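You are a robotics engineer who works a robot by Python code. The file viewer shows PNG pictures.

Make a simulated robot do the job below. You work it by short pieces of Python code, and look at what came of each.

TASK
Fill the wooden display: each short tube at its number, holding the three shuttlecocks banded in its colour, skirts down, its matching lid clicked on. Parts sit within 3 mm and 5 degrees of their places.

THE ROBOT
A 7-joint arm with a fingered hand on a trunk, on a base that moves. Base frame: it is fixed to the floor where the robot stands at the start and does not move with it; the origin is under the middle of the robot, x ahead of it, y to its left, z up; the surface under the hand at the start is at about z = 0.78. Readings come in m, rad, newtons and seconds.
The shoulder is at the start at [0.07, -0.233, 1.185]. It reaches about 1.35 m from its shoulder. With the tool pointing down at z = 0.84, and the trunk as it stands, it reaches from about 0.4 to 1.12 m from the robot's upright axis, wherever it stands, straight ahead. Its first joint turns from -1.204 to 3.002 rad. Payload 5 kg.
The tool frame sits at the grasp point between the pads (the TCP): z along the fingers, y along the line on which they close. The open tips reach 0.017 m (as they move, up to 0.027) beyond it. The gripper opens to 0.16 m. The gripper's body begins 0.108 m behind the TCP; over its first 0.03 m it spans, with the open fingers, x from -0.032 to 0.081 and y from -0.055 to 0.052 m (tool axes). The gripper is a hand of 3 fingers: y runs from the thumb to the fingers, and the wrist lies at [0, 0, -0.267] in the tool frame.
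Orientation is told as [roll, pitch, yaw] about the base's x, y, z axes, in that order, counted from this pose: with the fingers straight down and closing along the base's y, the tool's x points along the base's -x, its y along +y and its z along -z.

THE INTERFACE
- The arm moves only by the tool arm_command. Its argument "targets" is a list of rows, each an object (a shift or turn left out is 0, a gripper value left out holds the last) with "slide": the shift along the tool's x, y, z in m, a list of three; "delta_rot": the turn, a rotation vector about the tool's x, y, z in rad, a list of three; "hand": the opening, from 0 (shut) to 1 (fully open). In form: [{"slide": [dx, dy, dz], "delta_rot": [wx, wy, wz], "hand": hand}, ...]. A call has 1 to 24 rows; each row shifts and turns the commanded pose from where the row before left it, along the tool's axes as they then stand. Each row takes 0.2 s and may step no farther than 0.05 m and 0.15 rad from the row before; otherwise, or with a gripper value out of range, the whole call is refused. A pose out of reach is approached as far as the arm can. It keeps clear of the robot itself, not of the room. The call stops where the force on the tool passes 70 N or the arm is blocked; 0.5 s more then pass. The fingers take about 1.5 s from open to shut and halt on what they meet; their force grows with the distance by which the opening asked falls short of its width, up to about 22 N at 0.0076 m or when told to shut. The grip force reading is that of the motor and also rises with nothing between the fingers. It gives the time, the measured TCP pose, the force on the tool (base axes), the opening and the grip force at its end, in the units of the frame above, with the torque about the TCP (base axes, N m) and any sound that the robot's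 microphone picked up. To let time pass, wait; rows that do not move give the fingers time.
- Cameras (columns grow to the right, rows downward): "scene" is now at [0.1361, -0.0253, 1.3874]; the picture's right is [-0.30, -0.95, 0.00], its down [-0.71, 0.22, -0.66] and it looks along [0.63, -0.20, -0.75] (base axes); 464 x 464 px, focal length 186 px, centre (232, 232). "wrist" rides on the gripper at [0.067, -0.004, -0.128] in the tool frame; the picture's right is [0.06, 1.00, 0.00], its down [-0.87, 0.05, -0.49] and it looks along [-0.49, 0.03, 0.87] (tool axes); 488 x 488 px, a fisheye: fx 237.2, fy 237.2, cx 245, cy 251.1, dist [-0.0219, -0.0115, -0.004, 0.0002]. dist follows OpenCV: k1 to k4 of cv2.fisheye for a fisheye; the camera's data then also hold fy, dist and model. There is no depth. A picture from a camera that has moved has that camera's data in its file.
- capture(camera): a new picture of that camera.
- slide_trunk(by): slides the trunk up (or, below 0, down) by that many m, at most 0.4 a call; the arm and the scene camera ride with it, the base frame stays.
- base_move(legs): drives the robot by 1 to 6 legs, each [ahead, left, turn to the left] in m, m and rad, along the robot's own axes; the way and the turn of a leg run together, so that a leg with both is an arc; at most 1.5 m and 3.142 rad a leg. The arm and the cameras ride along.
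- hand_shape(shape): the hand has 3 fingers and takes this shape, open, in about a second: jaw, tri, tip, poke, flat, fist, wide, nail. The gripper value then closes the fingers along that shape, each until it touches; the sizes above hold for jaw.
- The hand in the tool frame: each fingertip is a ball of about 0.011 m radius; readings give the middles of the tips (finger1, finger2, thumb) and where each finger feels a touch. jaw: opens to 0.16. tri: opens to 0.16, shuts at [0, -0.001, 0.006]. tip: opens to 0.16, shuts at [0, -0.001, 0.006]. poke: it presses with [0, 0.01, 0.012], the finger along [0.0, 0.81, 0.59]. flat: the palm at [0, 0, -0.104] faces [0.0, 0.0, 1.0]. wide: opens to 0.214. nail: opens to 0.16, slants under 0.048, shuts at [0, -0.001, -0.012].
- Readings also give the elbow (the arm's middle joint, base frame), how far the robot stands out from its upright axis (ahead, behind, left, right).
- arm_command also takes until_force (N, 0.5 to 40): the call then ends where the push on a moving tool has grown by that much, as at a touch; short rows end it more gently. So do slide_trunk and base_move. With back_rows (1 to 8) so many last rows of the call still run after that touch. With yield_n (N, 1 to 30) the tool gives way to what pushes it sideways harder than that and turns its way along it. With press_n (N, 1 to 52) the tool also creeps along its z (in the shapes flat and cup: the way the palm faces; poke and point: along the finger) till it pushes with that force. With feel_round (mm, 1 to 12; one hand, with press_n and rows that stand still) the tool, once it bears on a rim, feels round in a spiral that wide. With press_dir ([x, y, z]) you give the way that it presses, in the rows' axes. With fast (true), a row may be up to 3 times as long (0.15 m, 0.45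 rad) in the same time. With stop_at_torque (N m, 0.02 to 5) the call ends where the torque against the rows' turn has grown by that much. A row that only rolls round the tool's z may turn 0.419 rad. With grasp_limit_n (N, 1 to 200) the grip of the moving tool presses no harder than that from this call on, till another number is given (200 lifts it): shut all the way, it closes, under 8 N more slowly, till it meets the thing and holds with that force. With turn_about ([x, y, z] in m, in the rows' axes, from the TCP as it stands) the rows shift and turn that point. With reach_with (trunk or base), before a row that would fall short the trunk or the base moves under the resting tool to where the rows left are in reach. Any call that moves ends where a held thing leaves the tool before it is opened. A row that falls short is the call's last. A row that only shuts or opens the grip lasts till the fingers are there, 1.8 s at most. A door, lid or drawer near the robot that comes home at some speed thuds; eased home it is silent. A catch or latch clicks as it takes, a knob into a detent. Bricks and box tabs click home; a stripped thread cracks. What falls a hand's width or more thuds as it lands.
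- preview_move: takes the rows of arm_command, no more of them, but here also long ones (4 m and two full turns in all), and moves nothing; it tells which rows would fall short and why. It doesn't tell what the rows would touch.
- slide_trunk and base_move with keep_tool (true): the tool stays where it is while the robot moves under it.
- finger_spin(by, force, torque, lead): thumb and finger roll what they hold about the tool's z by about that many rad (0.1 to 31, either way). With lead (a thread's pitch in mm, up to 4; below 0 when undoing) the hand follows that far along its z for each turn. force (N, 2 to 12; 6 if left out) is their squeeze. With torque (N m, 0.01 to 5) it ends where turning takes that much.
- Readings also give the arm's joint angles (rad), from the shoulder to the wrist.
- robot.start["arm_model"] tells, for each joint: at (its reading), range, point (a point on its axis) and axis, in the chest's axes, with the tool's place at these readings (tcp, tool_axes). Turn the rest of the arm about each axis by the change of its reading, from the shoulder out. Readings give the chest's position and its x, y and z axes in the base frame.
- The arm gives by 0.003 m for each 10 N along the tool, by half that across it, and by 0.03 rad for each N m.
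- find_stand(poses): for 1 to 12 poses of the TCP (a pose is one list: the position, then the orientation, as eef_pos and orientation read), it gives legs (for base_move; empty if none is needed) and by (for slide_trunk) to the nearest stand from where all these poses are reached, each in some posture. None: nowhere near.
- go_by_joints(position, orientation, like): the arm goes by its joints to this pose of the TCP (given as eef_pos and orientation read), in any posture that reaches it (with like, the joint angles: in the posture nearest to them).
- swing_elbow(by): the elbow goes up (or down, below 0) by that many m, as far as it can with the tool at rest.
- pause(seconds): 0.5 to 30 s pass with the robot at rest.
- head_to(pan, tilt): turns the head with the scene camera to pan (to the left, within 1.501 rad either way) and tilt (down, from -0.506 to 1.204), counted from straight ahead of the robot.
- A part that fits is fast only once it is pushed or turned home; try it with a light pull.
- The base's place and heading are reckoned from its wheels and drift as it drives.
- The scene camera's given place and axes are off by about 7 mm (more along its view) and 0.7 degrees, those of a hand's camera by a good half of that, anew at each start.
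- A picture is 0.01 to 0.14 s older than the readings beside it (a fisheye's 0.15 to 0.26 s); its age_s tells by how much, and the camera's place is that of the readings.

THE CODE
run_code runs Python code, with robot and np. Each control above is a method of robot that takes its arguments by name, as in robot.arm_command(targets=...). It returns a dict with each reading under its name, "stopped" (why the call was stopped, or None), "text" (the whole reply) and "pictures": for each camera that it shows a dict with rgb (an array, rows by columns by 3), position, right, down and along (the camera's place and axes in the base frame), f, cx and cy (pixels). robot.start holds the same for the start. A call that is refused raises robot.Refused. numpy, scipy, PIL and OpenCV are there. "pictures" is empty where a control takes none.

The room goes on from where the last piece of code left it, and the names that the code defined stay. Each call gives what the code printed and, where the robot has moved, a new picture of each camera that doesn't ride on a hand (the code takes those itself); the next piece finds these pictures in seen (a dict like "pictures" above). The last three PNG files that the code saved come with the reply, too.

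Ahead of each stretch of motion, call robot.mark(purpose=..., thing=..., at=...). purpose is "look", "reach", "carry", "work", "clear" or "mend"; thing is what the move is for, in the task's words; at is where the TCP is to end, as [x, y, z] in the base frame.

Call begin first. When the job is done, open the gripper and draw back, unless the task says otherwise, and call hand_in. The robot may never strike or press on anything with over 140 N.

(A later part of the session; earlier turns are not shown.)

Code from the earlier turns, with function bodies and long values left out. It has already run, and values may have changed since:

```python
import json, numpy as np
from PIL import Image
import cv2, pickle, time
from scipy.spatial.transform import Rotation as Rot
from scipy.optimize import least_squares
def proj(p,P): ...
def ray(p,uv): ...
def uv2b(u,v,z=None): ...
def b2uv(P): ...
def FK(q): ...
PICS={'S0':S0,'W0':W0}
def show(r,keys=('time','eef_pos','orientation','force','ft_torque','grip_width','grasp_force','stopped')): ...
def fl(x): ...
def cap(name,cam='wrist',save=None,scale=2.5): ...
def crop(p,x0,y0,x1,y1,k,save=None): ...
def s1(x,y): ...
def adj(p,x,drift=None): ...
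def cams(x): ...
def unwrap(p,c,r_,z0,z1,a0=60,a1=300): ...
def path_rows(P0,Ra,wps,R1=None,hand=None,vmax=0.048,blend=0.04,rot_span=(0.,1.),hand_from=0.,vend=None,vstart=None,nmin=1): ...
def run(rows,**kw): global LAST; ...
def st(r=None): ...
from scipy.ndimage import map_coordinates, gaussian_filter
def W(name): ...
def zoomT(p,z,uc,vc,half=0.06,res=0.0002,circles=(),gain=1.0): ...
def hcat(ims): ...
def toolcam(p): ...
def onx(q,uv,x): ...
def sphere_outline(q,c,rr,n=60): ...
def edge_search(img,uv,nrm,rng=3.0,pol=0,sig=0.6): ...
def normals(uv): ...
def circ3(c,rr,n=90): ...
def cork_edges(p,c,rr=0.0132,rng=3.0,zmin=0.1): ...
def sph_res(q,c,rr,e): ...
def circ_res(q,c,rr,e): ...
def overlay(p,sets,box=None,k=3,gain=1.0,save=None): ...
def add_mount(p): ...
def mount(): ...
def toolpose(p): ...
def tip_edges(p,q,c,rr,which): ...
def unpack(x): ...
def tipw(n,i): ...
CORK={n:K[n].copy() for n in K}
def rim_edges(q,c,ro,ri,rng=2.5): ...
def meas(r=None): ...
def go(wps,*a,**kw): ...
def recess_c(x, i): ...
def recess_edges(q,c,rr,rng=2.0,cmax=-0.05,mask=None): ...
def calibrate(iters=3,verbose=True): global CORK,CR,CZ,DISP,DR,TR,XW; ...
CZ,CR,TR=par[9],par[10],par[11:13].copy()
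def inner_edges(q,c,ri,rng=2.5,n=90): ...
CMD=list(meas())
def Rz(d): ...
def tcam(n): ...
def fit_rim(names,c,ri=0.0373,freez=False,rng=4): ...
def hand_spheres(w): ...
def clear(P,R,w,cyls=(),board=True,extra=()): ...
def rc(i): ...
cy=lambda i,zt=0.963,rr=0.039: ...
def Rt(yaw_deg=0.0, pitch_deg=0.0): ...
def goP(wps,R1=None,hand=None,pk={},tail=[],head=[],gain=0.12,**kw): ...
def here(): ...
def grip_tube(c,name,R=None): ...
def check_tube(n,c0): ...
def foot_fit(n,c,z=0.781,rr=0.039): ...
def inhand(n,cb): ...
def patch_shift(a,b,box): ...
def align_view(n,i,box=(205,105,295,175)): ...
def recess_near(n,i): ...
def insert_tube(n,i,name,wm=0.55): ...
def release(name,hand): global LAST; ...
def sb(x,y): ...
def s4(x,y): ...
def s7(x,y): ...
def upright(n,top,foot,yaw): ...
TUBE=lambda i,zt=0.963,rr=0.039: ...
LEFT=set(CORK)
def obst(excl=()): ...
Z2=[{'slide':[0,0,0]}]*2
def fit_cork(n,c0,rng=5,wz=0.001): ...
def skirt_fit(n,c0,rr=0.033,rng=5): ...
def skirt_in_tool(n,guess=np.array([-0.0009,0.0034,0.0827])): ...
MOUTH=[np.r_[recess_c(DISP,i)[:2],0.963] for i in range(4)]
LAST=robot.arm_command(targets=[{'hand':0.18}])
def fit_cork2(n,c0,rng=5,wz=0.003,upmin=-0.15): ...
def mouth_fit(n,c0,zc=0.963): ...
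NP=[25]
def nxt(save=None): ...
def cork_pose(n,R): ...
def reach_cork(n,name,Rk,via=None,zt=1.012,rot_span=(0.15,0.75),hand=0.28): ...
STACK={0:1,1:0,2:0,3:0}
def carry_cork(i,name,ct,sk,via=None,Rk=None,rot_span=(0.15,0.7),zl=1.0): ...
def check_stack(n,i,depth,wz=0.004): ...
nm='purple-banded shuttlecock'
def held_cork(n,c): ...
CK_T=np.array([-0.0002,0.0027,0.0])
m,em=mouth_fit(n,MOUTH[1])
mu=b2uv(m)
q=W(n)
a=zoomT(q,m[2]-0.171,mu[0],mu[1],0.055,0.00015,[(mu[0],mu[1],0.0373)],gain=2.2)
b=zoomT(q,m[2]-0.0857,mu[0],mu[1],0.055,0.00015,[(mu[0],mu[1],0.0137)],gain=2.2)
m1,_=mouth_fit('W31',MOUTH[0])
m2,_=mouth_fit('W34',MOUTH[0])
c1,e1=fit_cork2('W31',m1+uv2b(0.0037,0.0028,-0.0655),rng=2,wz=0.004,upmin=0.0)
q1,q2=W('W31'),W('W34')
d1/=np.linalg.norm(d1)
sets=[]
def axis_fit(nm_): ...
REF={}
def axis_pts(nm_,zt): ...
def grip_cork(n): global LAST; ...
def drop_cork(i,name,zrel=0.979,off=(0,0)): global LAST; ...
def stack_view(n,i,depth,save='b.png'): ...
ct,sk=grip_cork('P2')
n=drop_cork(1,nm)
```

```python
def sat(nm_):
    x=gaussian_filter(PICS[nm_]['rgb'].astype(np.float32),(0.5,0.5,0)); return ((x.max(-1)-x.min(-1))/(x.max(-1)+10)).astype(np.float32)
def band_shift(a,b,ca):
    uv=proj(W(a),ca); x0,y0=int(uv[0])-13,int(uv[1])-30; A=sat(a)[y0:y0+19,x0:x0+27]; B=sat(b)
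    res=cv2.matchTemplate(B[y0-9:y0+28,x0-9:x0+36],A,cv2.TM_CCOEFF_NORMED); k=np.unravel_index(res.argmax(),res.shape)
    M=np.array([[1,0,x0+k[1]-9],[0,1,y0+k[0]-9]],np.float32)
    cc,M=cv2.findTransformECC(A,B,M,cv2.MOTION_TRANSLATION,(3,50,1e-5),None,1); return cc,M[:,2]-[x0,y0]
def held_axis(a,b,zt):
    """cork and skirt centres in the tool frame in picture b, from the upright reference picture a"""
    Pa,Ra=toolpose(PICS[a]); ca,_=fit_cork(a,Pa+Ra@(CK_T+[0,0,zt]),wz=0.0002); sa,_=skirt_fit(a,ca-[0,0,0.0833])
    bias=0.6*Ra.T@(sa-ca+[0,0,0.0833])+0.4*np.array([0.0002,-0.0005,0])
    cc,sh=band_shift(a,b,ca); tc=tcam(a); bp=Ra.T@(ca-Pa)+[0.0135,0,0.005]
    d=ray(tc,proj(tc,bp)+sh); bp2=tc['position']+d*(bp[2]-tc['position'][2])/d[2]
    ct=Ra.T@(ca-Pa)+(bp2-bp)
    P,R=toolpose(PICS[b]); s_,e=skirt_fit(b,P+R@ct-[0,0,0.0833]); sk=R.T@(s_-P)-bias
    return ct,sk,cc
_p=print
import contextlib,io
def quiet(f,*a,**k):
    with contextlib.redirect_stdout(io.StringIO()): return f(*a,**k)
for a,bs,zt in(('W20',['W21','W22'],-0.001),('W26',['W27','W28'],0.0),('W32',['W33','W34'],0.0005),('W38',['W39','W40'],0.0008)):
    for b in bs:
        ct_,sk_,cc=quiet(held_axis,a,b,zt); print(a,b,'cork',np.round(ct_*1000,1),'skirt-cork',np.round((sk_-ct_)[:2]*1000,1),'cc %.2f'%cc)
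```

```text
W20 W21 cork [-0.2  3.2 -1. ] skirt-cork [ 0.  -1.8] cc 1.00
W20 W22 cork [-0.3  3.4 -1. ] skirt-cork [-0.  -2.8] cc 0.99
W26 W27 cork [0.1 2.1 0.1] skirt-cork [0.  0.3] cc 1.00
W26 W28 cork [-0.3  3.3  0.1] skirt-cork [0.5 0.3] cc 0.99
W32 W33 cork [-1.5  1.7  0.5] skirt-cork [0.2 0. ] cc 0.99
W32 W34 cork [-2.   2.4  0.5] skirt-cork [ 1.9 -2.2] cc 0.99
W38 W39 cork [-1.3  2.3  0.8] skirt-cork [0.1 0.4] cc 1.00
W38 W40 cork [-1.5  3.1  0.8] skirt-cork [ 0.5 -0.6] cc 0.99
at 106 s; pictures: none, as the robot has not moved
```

```python
CK_T=np.array([-0.0005,0.0027,0.0])
def grip_cork(n):
    global LAST
    a=nxt(); c,e=quiet(fit_cork,a,CORK[n],wz=0.0007); P,R=toolpose(PICS[a]); ct=R.T@(c-P); d=R@(ct-CK_T); d[2]=0; print(a,'cork in tool',ct*1000,len(e))
    assert np.linalg.norm(d)<0.007 and len(e)>20
    REF['z']=ct[2]; REF['a']=a
    rows=[{'hand':0.0}]
    if np.linalg.norm(d)>0.001:
        rows=[{'slide':fl(CMD[1].T@d),'hand':0.2}]+rows; CMD[0]=CMD[0]+d
    LAST=robot.arm_command(targets=rows,grasp_limit_n=2.5); st()
    assert 0.0145<LAST['grip_width']<0.023 and 'touch' in LAST
    time.sleep(0.4); b=nxt(); ct,sk,cc=quiet(held_axis,a,b,REF['z']); print('held: cork',ct*1000,'skirt',sk*1000,cc)
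    LEFT.discard(n); hcat([overlay(PICS[k],[],(150,130,350,330),3,1.3) for k in(a,b)]).save('c.png'); return ct,sk
def drop_cork(i,name,zrel=0.979,off=(0,0)):
    global LAST
    a=nxt(); assert LAST['grip_width']>0.0145
    ct,sk,cc=quiet(held_axis,REF['a'],a,REF['z']); P,R=toolpose(PICS[a]); c,s_=P+R@ct,P+R@sk
    m,em=mouth_fit(a,MOUTH[i]); d=np.r_[(m-c)[:2],0]+uv2b(off[0],off[1],0)
    ax=(c-s_)/np.linalg.norm(c-s_); rv=np.cross(ax,[0,0,1.])
    print(a,'lean uv mm',b2uv(c-s_)[:2]*1000,'cc %.2f'%cc,'mouth',b2uv(m),len(em),'shift',b2uv(d)*1000); assert cc>0.9 and np.linalg.norm(d)<0.007 and len(em)>25 and np.linalg.norm(rv)<0.09
    Pc=CMD[0]+d; Rc=Rot.from_rotvec(0.9*rv).as_matrix()@CMD[1]
    goP([Pc-[0,0,0.006],np.r_[Pc[:2],zrel]],Rc,pk=dict(vmax=0.022,vstart=0.007,vend=0.005,blend=0.003,rot_span=(0,0.08)),gain=0.08,tail=Z2[:1])
    b=nxt()
    robot.mark(purpose='clear',thing=name,at=fl(CMD[0]+[0,0,0.03]))
    LAST=robot.arm_command(targets=[{'hand':0.18}]); st(); STACK[i]+=1
    c1=nxt(); time.sleep(1.0); c2=nxt(); print(c2)
    hcat([overlay(PICS[k],[],(175,130,325,310),3,1.4) for k in (a,b,c1,c2)]).save('a.png')
    return c2
def carry_cork(i,name,ct,sk,via=None,Rk=None,rot_span=(0.15,0.7)):
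    Rk=Rt(0,0) if Rk is None else Rk
    ax=np.r_[(0.35*ct+0.65*sk)[:2],0]; Hh=np.r_[MOUTH[i][:2],1.062]-Rk@ax; hu=b2uv(Hh); h=here()
    robot.mark(purpose='carry',thing=name,at=fl(np.r_[Hh[:2],0.979]))
    wp=[(h[0],h[1],1.085)]+(via or [])+[(hu[0],hu[1],1.088),tuple(hu)]
    return go(wp,Rk,pk=dict(blend=[0.09]+[0.08]*len(via or [])+[0.024],vend=0.008,rot_span=rot_span),tail=Z2,gain=0.08)
reach_cork('P1',nm,Rt(0,0))
ct,sk=grip_cork('P1')
carry_cork(1,nm,ct,sk)
n=drop_cork(1,nm)
stack_view(n,1,0.02)
```

```text
min clearance 66.9
t=109.7 rows 15 at [0.4218 0.6758 0.867 ] err [ 0.8 -1.  -0.2] [-0.01  0.05 -0.03] F [0.5, -0.1, 0.0] w 0.0456 gf 0.2
W44 cork in tool [-1.4875  2.7871  7.0974] 36
t=111.4 uvz [0.4216 0.6759 0.8674] rpy [ 0.   -0.01 -0.02] F [-0.7, 0.6, -1.1] w 0.0215 gf 2.5 stopped None
    mean force: [0.13, 0.19, -0.03] | touch: [[0.009, 0.013, 0.0064], [-0.0094, 0.0123, 0.0062], [0.0004, -0.0125, 0.0049]] | joints allow a turn about the tool's z of: [0.873, -5.061]
held: cork [-1.65    1.6044  7.1245] skirt [-0.1834  1.4058 90.4233] 0.9961548846119996
t=115.2 rows 16 at [0.7534 0.4524 1.0624] err [-0.7  1.2  0.4] [0.1  0.07 0.15] F [0.5, -0.4, -0.8] w 0.0195 gf 2.1
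    mean force: [0.06, 0.24, 0.47] | touch: [[0.0097, 0.0141, 0.0058], [-0.0087, 0.0113, 0.0062], [0.0003, -0.0111, 0.0052]]
W46 lean uv mm [1.0096 2.4757] cc 0.99 mouth [0.7529 0.4535 0.9653] 84 shift [-2.3747 -1.6515  0.    ]
t=117.2 rows 8 at [0.7511 0.45   0.9797] err [-0.6  0.3  0.7] [0.15 0.15 0.03] F [-1.0, 0.1, 0.1] w 0.0196 gf 2.2
    touch: [[0.01, 0.0127, 0.0052], [-0.0109, 0.013, 0.0054], [0.0003, -0.0126, 0.0048]]
t=118.2 uvz [0.7524 0.4475 0.9783] rpy [ 1.53 -0.3   0.12] F [0.0, -0.2, -0.9] w 0.0272 gf 0.1 stopped None
    mean force: [0.08, -0.01, -0.1] | joints allow a turn about the tool's z of: [1.745, -4.363]
W49
top cork off (u,v) mm at depth 0.02 [-2.6 -0. ] 31 res 0.20
at 118 s; pictures: scene, c.png, a.png, b.png
```

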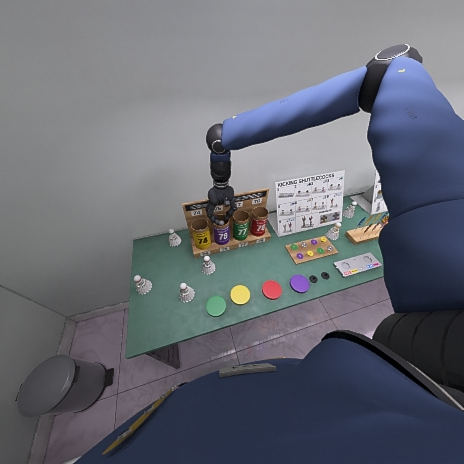

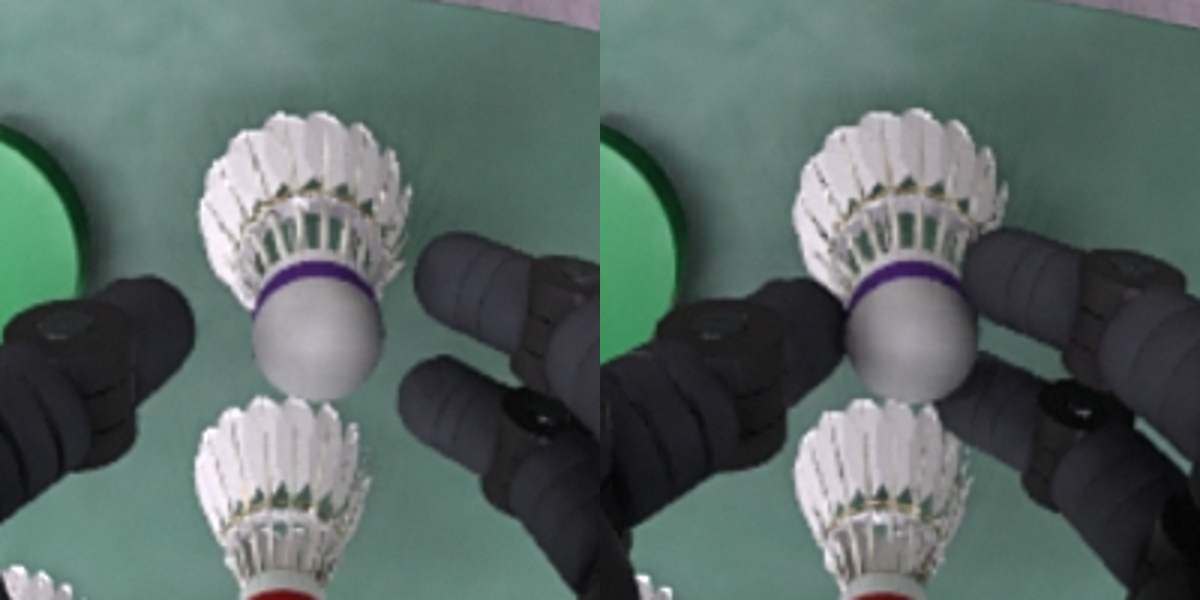

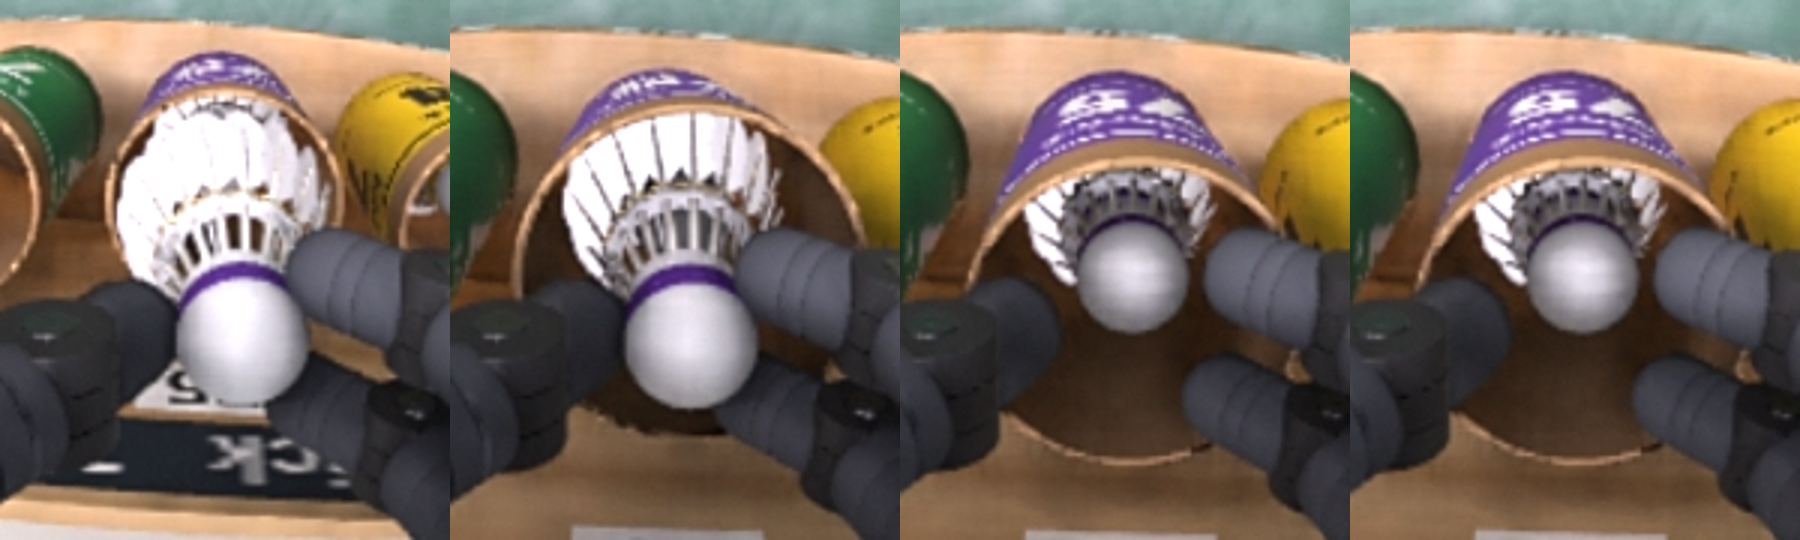

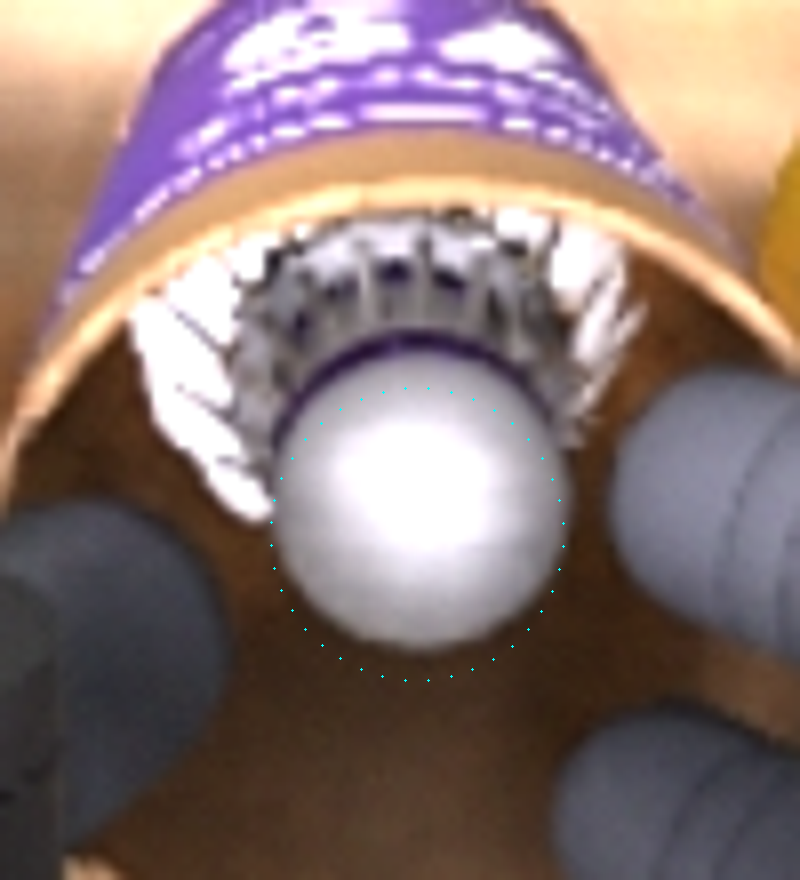

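```python
def mouth_wide(n,c0):
    best=None
    for du in np.arange(-0.012,0.005,0.003):
        for dz in (0,0.004):
            try: m,em=mouth_fit(n,c0+uv2b(du,0,dz))
            except Exception: continue
            rs=np.abs(circ_res(W(n),m,0.0382,em)); sc_=np.sum(rs<0.6)
            if best is None or sc_>best[0]: best=(sc_,m)
    return best
ims=[]
for i,a,h_,b,c_,zt in((0,'W20','W22','W23','W25',-0.001),(0,'W26','W28','W29','W31',0),(1,'W32','W34','W35','W37',0.0005),(1,'W38','W40','W41','W43',0.0008),(1,'W44','W46','W47','W49',0.0005)):
    out=[]
    for k in(h_,b,c_):
        sc_,m=mouth_wide(k,MOUTH[i]); P,R=toolpose(PICS[k]); out.append('%s mouth-tcp %s (%d)'%(k,np.round(b2uv(m-P)*1000,1),sc_))
    ct_,sk_,cc=quiet(held_axis,a,h_,zt)
    print(*out,'cork',np.round(ct_*1000,1),'skirt',np.round(sk_*1000,1))
hcat([overlay(PICS[k],[],(160,110,350,320),5,1.1) for k in('W47','W49')]).save('d.png')
```

```text
W22 mouth-tcp [ -0.1   2.7 -96.5] (52) W23 mouth-tcp [ -0.7   2.1 -13. ] (51) W25 mouth-tcp [ -0.5   2.4 -12.1] (62) cork [-0.3  3.4 -1. ] skirt [-0.3  0.6 82.3]
W28 mouth-tcp [ -0.4   2.3 -99.1] (48) W29 mouth-tcp [ -4.1  -0.3 -11.3] (48) W31 mouth-tcp [ -0.1   3.6 -12.2] (59) cork [-0.3  3.3  0.1] skirt [ 0.2  3.6 83.4]
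W34 mouth-tcp [ -0.6   2.5 -97.3] (62) W35 mouth-tcp [ -1.7   2.5 -11.6] (59) W37 mouth-tcp [  0.6   1.3 -11.7] (63) cork [-2.   2.4  0.5] skirt [-0.1  0.2 83.8]
W40 mouth-tcp [ -0.3   3.9 -98.2] (65) W41 mouth-tcp [ -2.1   3.9 -10.3] (44) W43 mouth-tcp [  2.7   2.6 -12.5] (62) cork [-1.5  3.1  0.8] skirt [-1.   2.5 84.1]
W46 mouth-tcp [ -0.6   1.1 -97.1] (62) W47 mouth-tcp [ -9.1   3.1 -13.8] (53) W49 mouth-tcp [  1.9   2.6 -12.8] (67) cork [2.7 1.8 0.6] skirt [ 2.1 -0.1 83.9]
at 118 s; pictures: d.png
```

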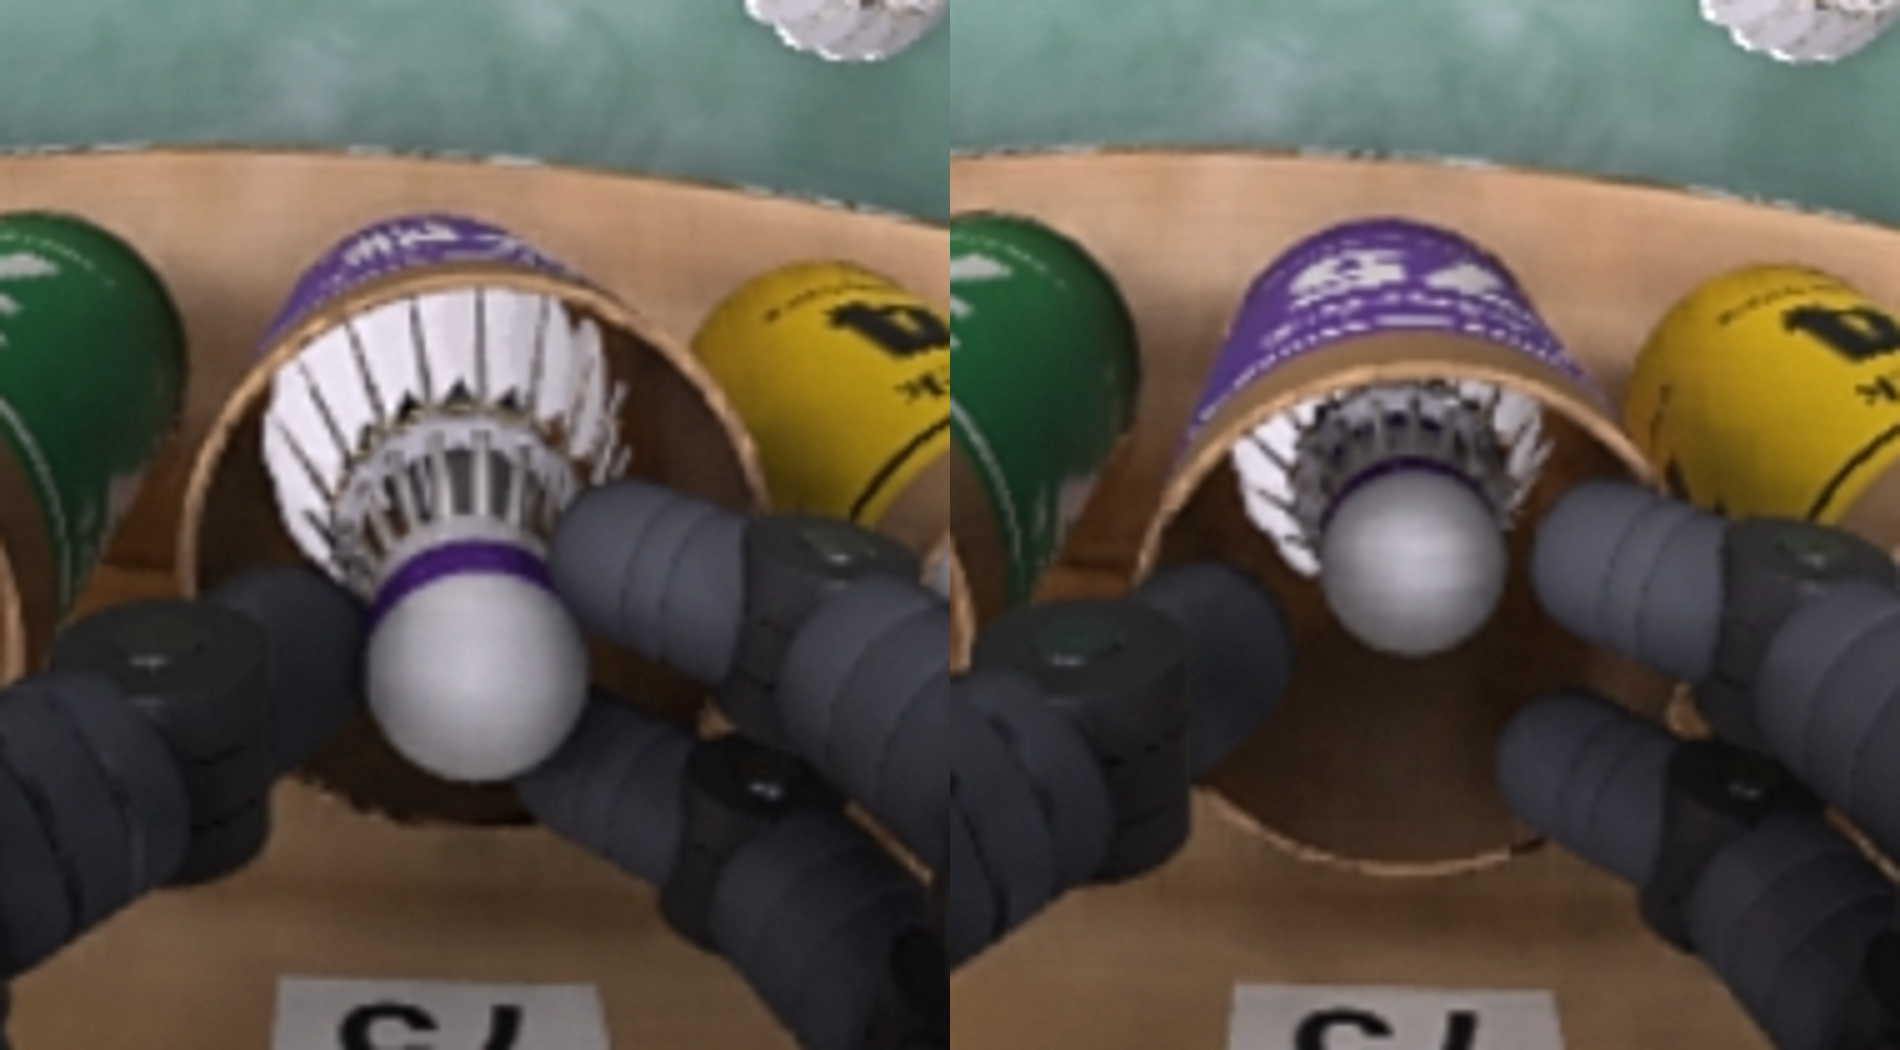

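```python
def blend(a,b,box,k=4):
    A=np.array(overlay(PICS[a],[],box,k,1.4).convert('L')); B=np.array(overlay(PICS[b],[],box,k,1.4).convert('L'))
    return Image.fromarray(np.stack([A,B,B],-1))
box=(100,110,400,330)
Image.fromarray(np.vstack([np.array(hcat([blend(a,b,box,3) for a,b in pr])) for pr in ((('W29','W31'),('W35','W37')),(('W41','W43'),('W47','W49')))])).save('d.png')
for k in('W23','W29','W35','W41','W47','W48','W49'): print(k,PICS[k]['age_s'])
```

```text
W23 0.179
W29 0.16
W35 0.164
W41 0.18
W47 0.166
W48 0.169
W49 0.169
at 118 s; pictures: d.png
```

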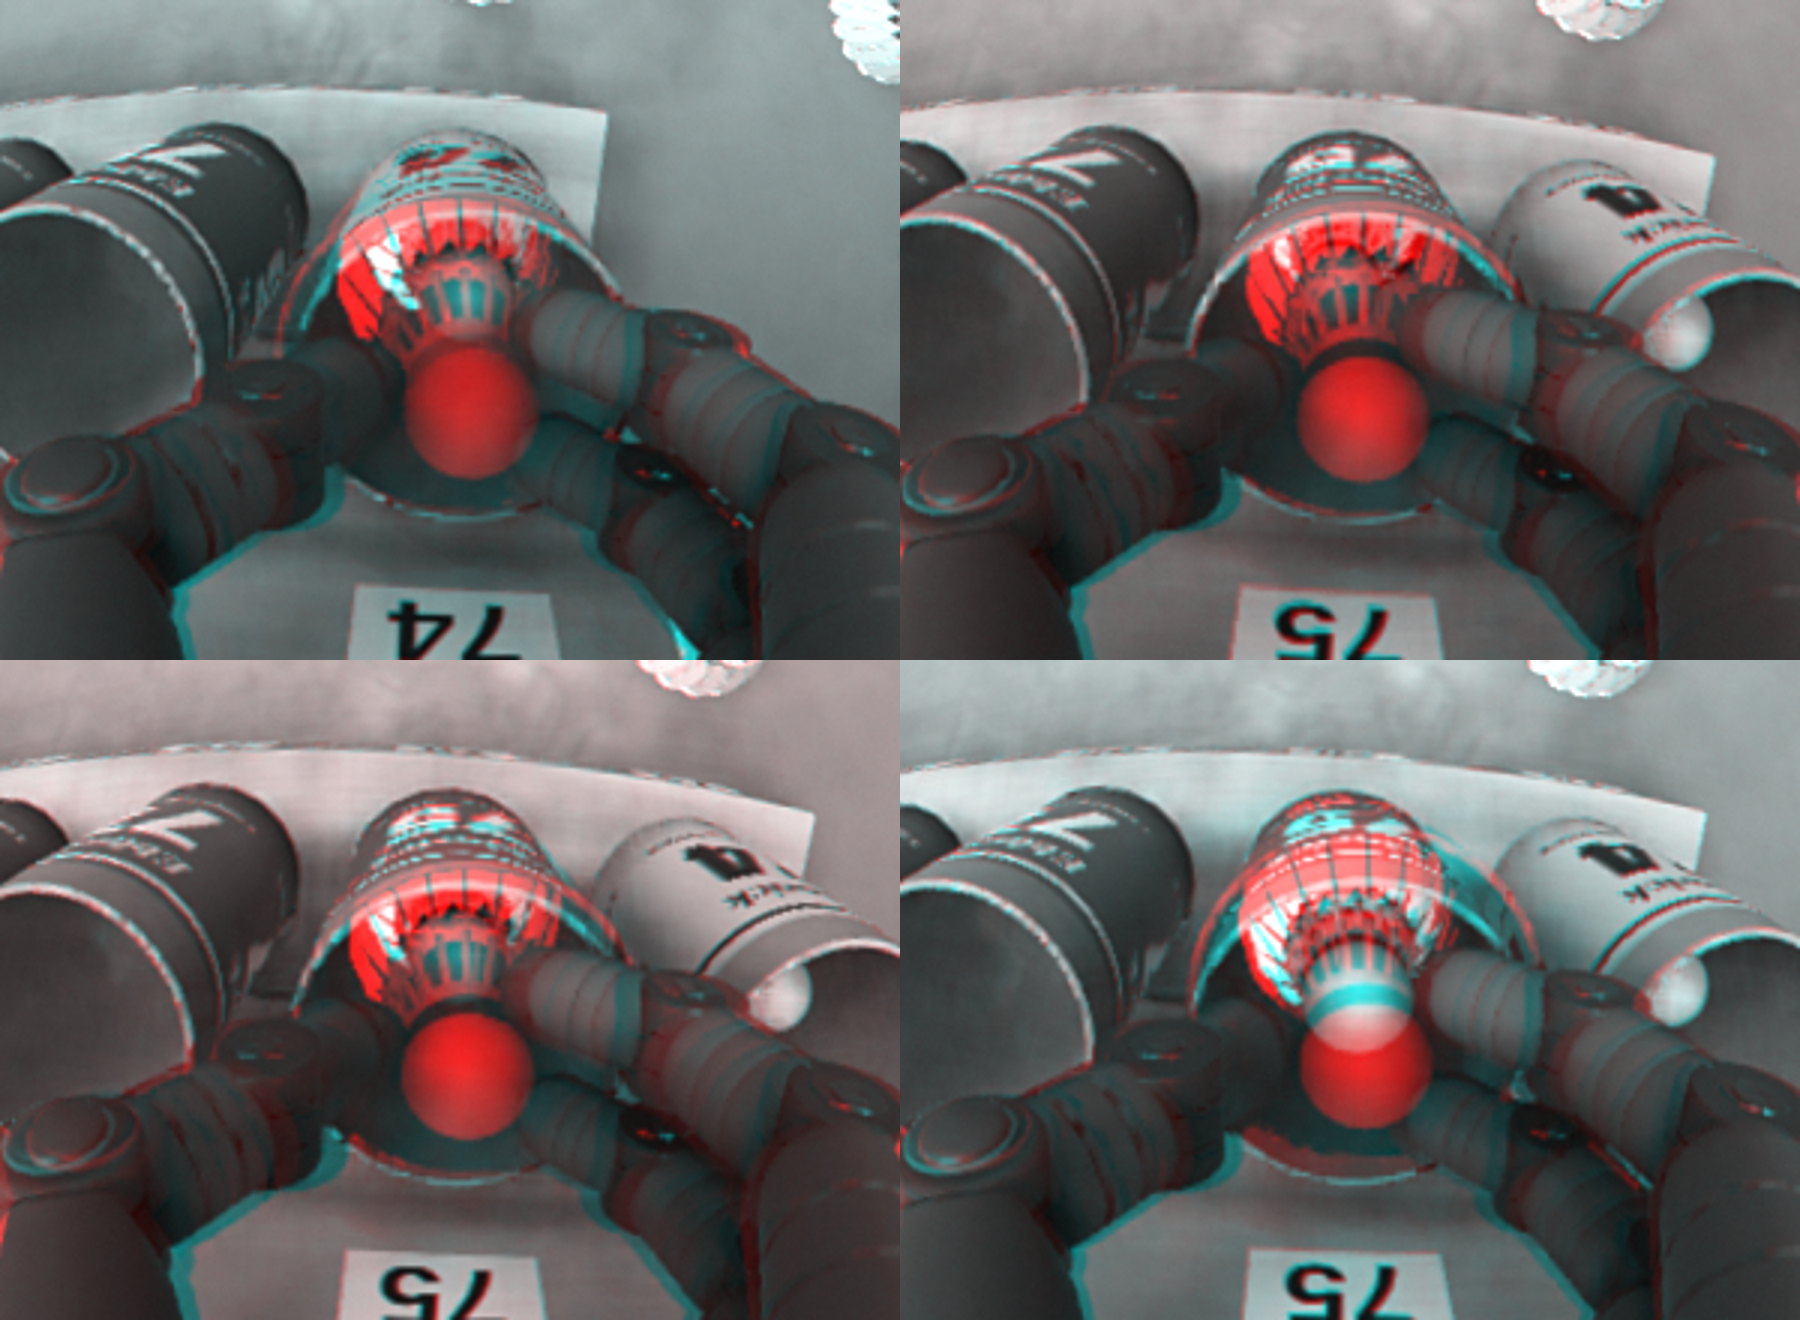

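```python
def blendn(a,b,box,k):
    def g(n):
        x=PICS[n]['rgb'][...,2].astype(float); x=x/np.percentile(x[170:200,230:270],80)*200
        return np.array(Image.fromarray(np.clip(x,0,255).astype(np.uint8)).crop(box).resize(((box[2]-box[0])*k,(box[3]-box[1])*k),Image.BICUBIC))
    A,B=g(a),g(b); return Image.fromarray(np.stack([A,B,B],-1))
box=(205,155,295,245)
Image.fromarray(np.vstack([np.array(hcat([blendn(a,b,box,6) for a,b in pr])) for pr in ((('W21','W22'),('W27','W28'),('W33','W34')),(('W22','W23'),('W28','W29'),('W34','W35')),(('W39','W40'),('W45','W46'),('W46','W47')))])).save('d.png')
```

```text
at 118 s; pictures: d.png
```

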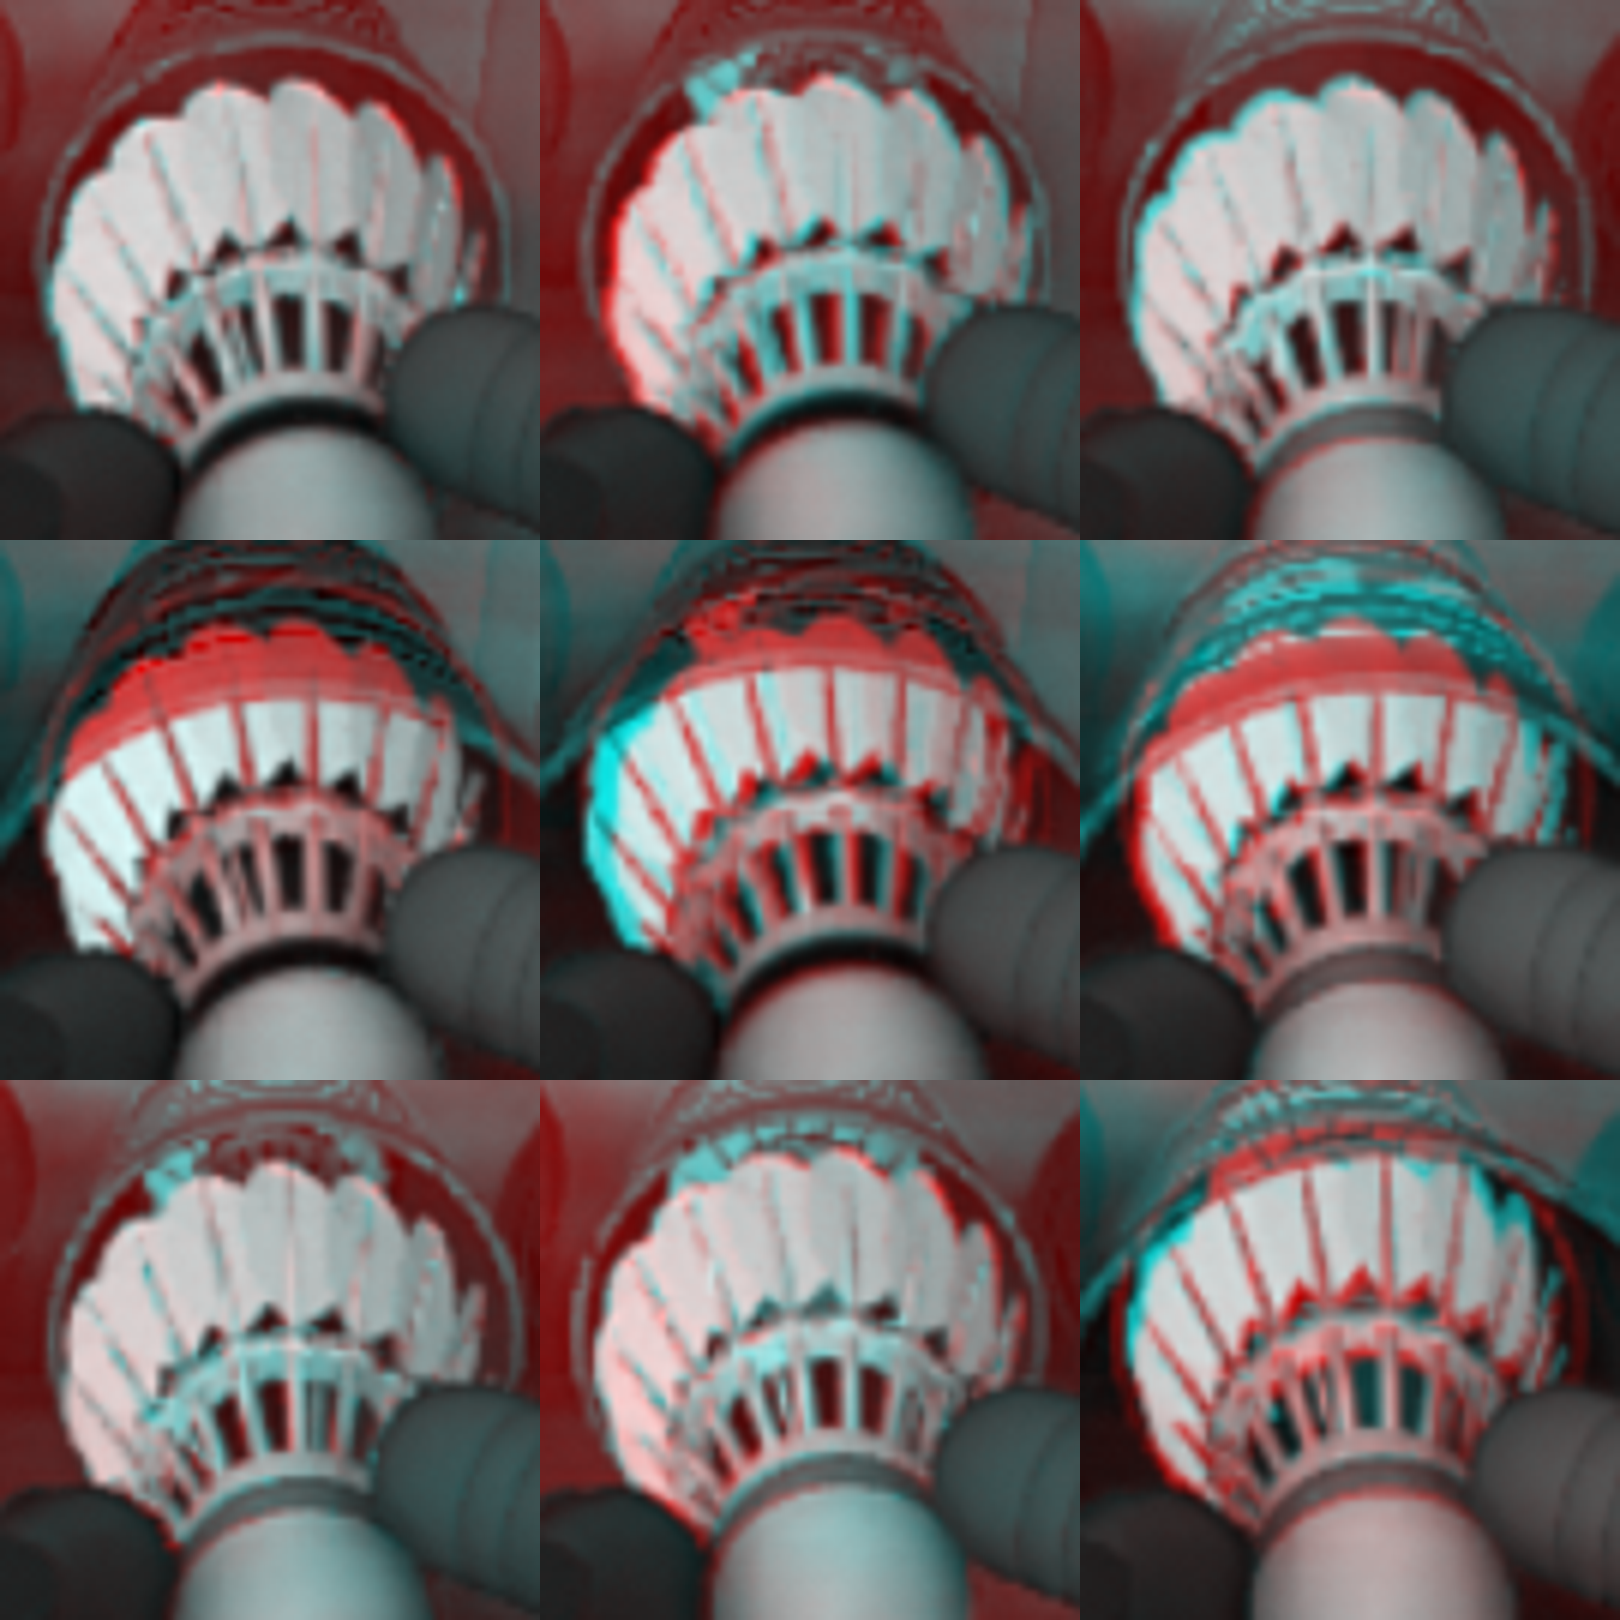

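```python
def fit_cork(n,c0,rng=5,wz=None):
    q=W(n); xx=np.array(c0,float); B=q['rgb'].astype(float).min(-1)
    for it in range(4):
        uv=sphere_outline(q,xx,CR,72); d=ray(q,uv); T=q['position']+d*((xx-q['position'])@d.T)[:,None]; up=(T[:,2]-xx[2])/CR; nr=normals(uv)
        e,m=edge_search(q['rgb'].astype(float),uv,nr,rng if it<2 else 1.5,pol=-1)
        o1=map_coordinates(B,(e+2*nr).T[::-1],order=1); o2=map_coordinates(B,(e+4*nr).T[::-1],order=1); i1=map_coordinates(B,(e-2.5*nr).T[::-1],order=1)
        e=e[(up>0.0)&(m>8)&(np.maximum(o1,o2)<0.85*i1)]
        s_=least_squares(lambda x:sph_res(q,np.r_[x,c0[2]],CR,e),xx[:2],loss='soft_l1',f_scale=0.2); xx[:2]=s_.x
    print('cork',n,b2uv(xx),len(e),'med res %.2f'%np.median(np.abs(sph_res(q,xx,CR,e)))); return xx,e
for k,c_ in(('W44','P1'),('W38','P2'),('W32','P3'),('W26','Y1')):
    c,e=fit_cork(k,CORK[c_]); P,R=toolpose(PICS[k]); print(R.T@(c-P)*1000)
def hover_info(i):
    a=nxt(); ct,sk,cc=quiet(held_axis,REF['a'],a,REF['z']); P,R=toolpose(PICS[a]); c,s_=P+R@ct,P+R@sk
    m,em=mouth_fit(a,MOUTH[i]); print(a,'cork-mouth',b2uv(c-m)[:2]*1000,'skirt-mouth',b2uv(s_-m)[:2]*1000,'cc %.2f'%cc,'mouth',b2uv(m),len(em))
    q=W(a); overlay(PICS[a],[(em,(0,255,0)),(proj(q,circ3(np.r_[m[:2],s_[2]],0.0338)),(255,0,0))],(190,140,310,260),8,1.0,'a.png'); return a,c,s_,m
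nm='red-banded shuttlecock'
reach_cork('R3',nm,Rt(0,0))
ct,sk=grip_cork('R3')
carry_cork(3,nm,ct,sk)
a,c,s_,m=hover_info(3)
overlay(PICS[a],[],None,2,1.0,'w.png')
```

```text
cork W44 [0.4194 0.6787 0.8664] 16 med res 0.13
[2.4528 2.9761 0.6071]
cork W38 [0.623  0.7639 0.8664] 39 med res 0.11
[-0.511   2.8857  0.9084]
cork W32 [0.7337 0.8364 0.8664] 40 med res 0.15
[0.9771 4.5632 0.5116]
cork W26 [0.4729 0.7837 0.8664] 37 med res 0.29
[1.1722 4.7135 0.5303]
min clearance 57.2
t=120.6 rows 10 at [0.6281 0.5551 0.8666] err [ 1.6  0.1 -0.6] [ 0.08 -0.   -0.11] F [-0.9, 0.5, -0.2] w 0.0433 gf 0.1
W50 cork in tool [0.8495 2.1301 0.221 ] 40
t=122.1 uvz [0.6255 0.5542 0.8669] rpy [ 0.2  -0.05 -0.13] F [0.3, 0.6, -0.7] w 0.02 gf 2.8 stopped None
    touch: [[0.0095, 0.0118, 0.0064], [-0.009, 0.0122, 0.0063], [-0.0016, -0.0117, 0.0057]] | joints allow a turn about the tool's z of: [1.571, -4.538]
held: cork [0.083  1.1965 0.221 ] skirt [ 0.3658  1.718  83.5223] 0.9951715256736521
t=125.6 rows 15 at [0.7547 0.2485 1.0615] err [ 0.7  0.4 -0.5] [-0.01  0.13 -0.11] F [0.8, 1.3, -0.7] w 0.0201 gf 2.6
    mean force: [-0.12, -0.29, -0.16] | touch: [[0.0094, 0.0125, 0.006], [-0.0089, 0.0121, 0.0059], [-0.0015, -0.0122, 0.0049]]
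W52 cork-mouth [1.1428 1.2338] skirt-mouth [0.038  0.5289] cc 0.99 mouth [0.754  0.2492 0.964 ] 76
at 126 s; pictures: scene, c.png, a.png, w.png
```

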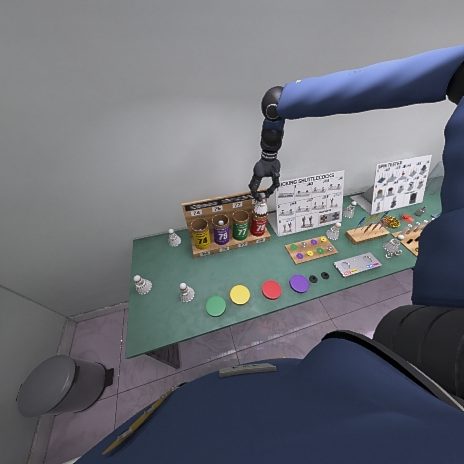

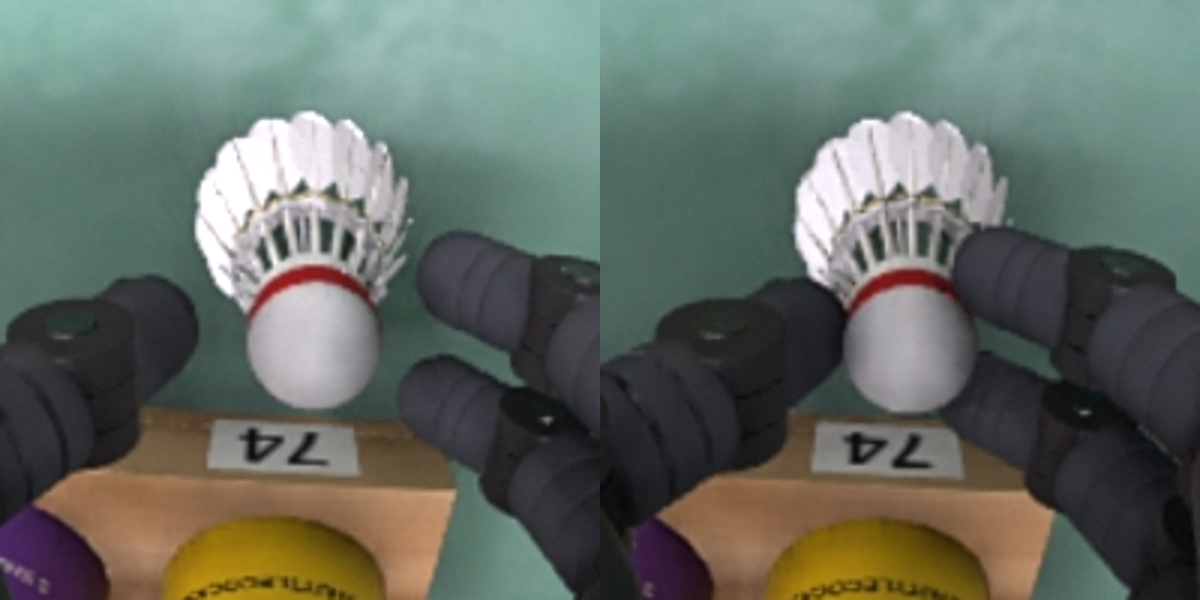

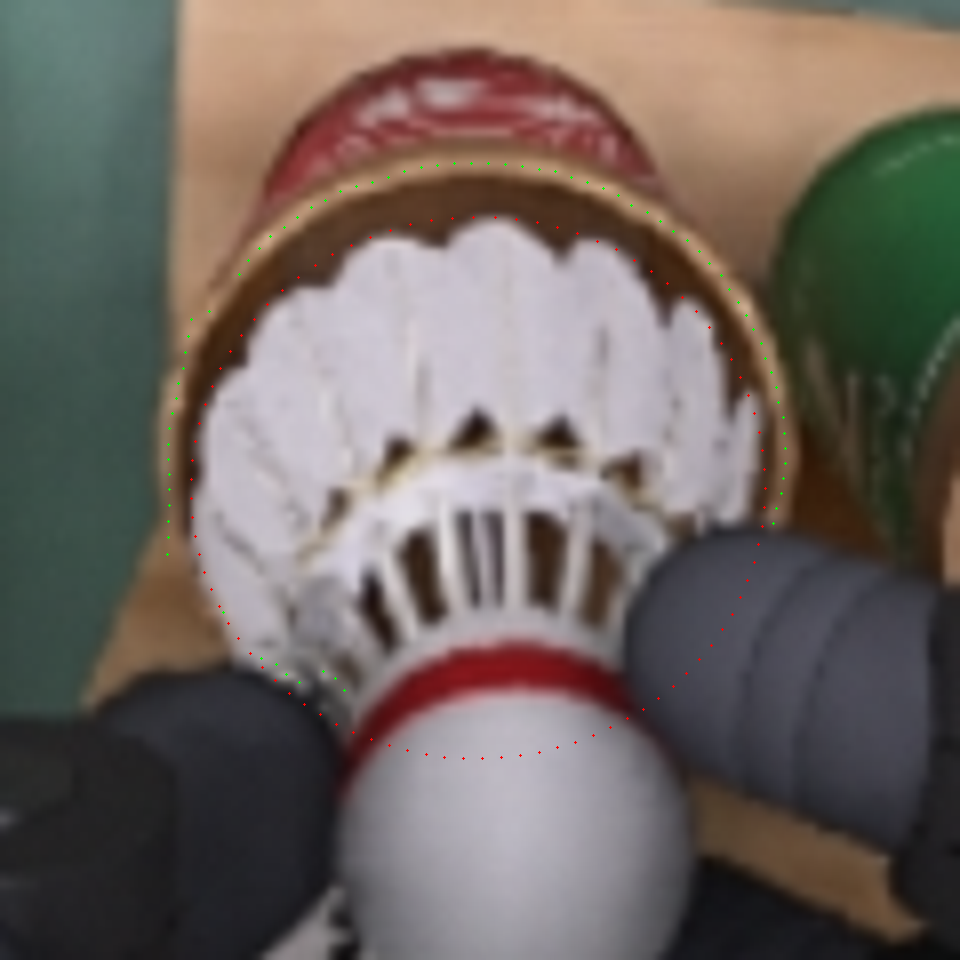

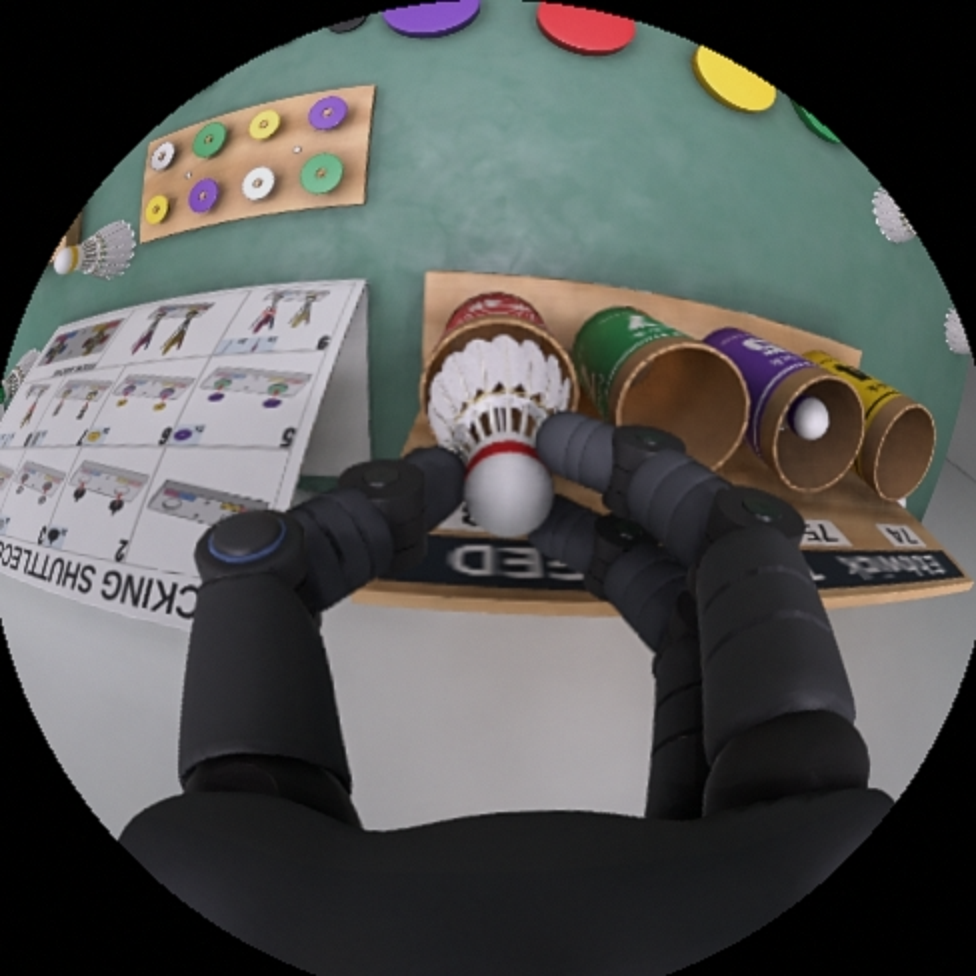

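```python
def cork_edges_in_tube(n,c,rng):
    q=W(n); rgb=q['rgb'].astype(float); img=((rgb[...,2]+3)/(rgb[...,0]+3)*100)[...,None]
    uv=sphere_outline(q,c,CR,72); d=ray(q,uv); T=q['position']+d*((c-q['position'])@d.T)[:,None]; up=(T[:,2]-c[2])/CR
    e,mm=edge_search(img,uv,normals(uv),rng,pol=-1); return e[(up>0.05)&(mm>4)]
def tri_cork(ns,i,depth):
    ms={n:mouth_fit(n,MOUTH[i])[0] for n in ns}; x=np.array([0,0,-depth])
    for it in range(5):
        E={n:cork_edges_in_tube(n,ms[n]+x,6 if it<2 else 2.5) for n in ns}
        s_=least_squares(lambda y:np.concatenate([sph_res(W(n),ms[n]+y,CR,E[n]) for n in ns]),x,loss='soft_l1',f_scale=0.3); x=s_.x
    print('top cork vs mouth (u,v,z) mm',np.round(b2uv(x)*1000,1),[len(E[n]) for n in ns],'res %.2f'%np.median(np.abs(s_.fun))); return x
tri_cork(['W49','W52'],1,0.022); tri_cork(['W31','W34','W40','W46','W49'],0,0.05)
def lower_cork(i,c,s_,m,zrel=0.979,bias=(0.0007,0)):
    d=np.r_[(m-(0.4*c+0.6*s_))[:2],0]+uv2b(bias[0],bias[1],0); assert np.linalg.norm(d)<0.007
    Pc=CMD[0]+d; print('shift',b2uv(d)*1000)
    goP([Pc-[0,0,0.004],np.r_[Pc[:2],zrel]],CMD[1],pk=dict(vmax=0.013,vstart=0.005,vend=0.005,blend=0.002),gain=0.08,tail=Z2[:1])
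    time.sleep(0.4); b=nxt(); sc_,m2=mouth_wide(b,MOUTH[i]); P,R=toolpose(PICS[b]); Ph,Rh=toolpose(PICS['W%d'%(NP[0]-1)])
    print(b,'rim moved by',np.round(b2uv((m2-P)-(m-Ph-d))[:2]*1000,1),sc_); return b
b=lower_cork(3,c,s_,m)
hcat([overlay(PICS[b],[],(160,110,350,320),4,1.1),blendn(a,b,(205,155,295,245),8)]).save('a.png')
```

```text
top cork vs mouth (u,v,z) mm [ -4.5  -0.2 -16.3] [37, 35] res 0.20
top cork vs mouth (u,v,z) mm [ -3.7   1.3 -47.6] [34, 35, 35, 35, 26] res 0.20
shift [ 0.22   -0.8108  0.    ]
t=128.0 rows 9 at [0.7557 0.246  0.9792] err [ 1.4 -1.4  0.2] [-0.02  0.14 -0.02] F [0.1, -0.2, -0.3] w 0.0201 gf 2.0
    touch: [[0.0085, 0.0127, 0.0062], [-0.0094, 0.0116, 0.0063], [-0.0015, -0.0125, 0.0047]]
W53 rim moved by [-0.7  0.8] 45
at 128 s; pictures: scene, a.png
```

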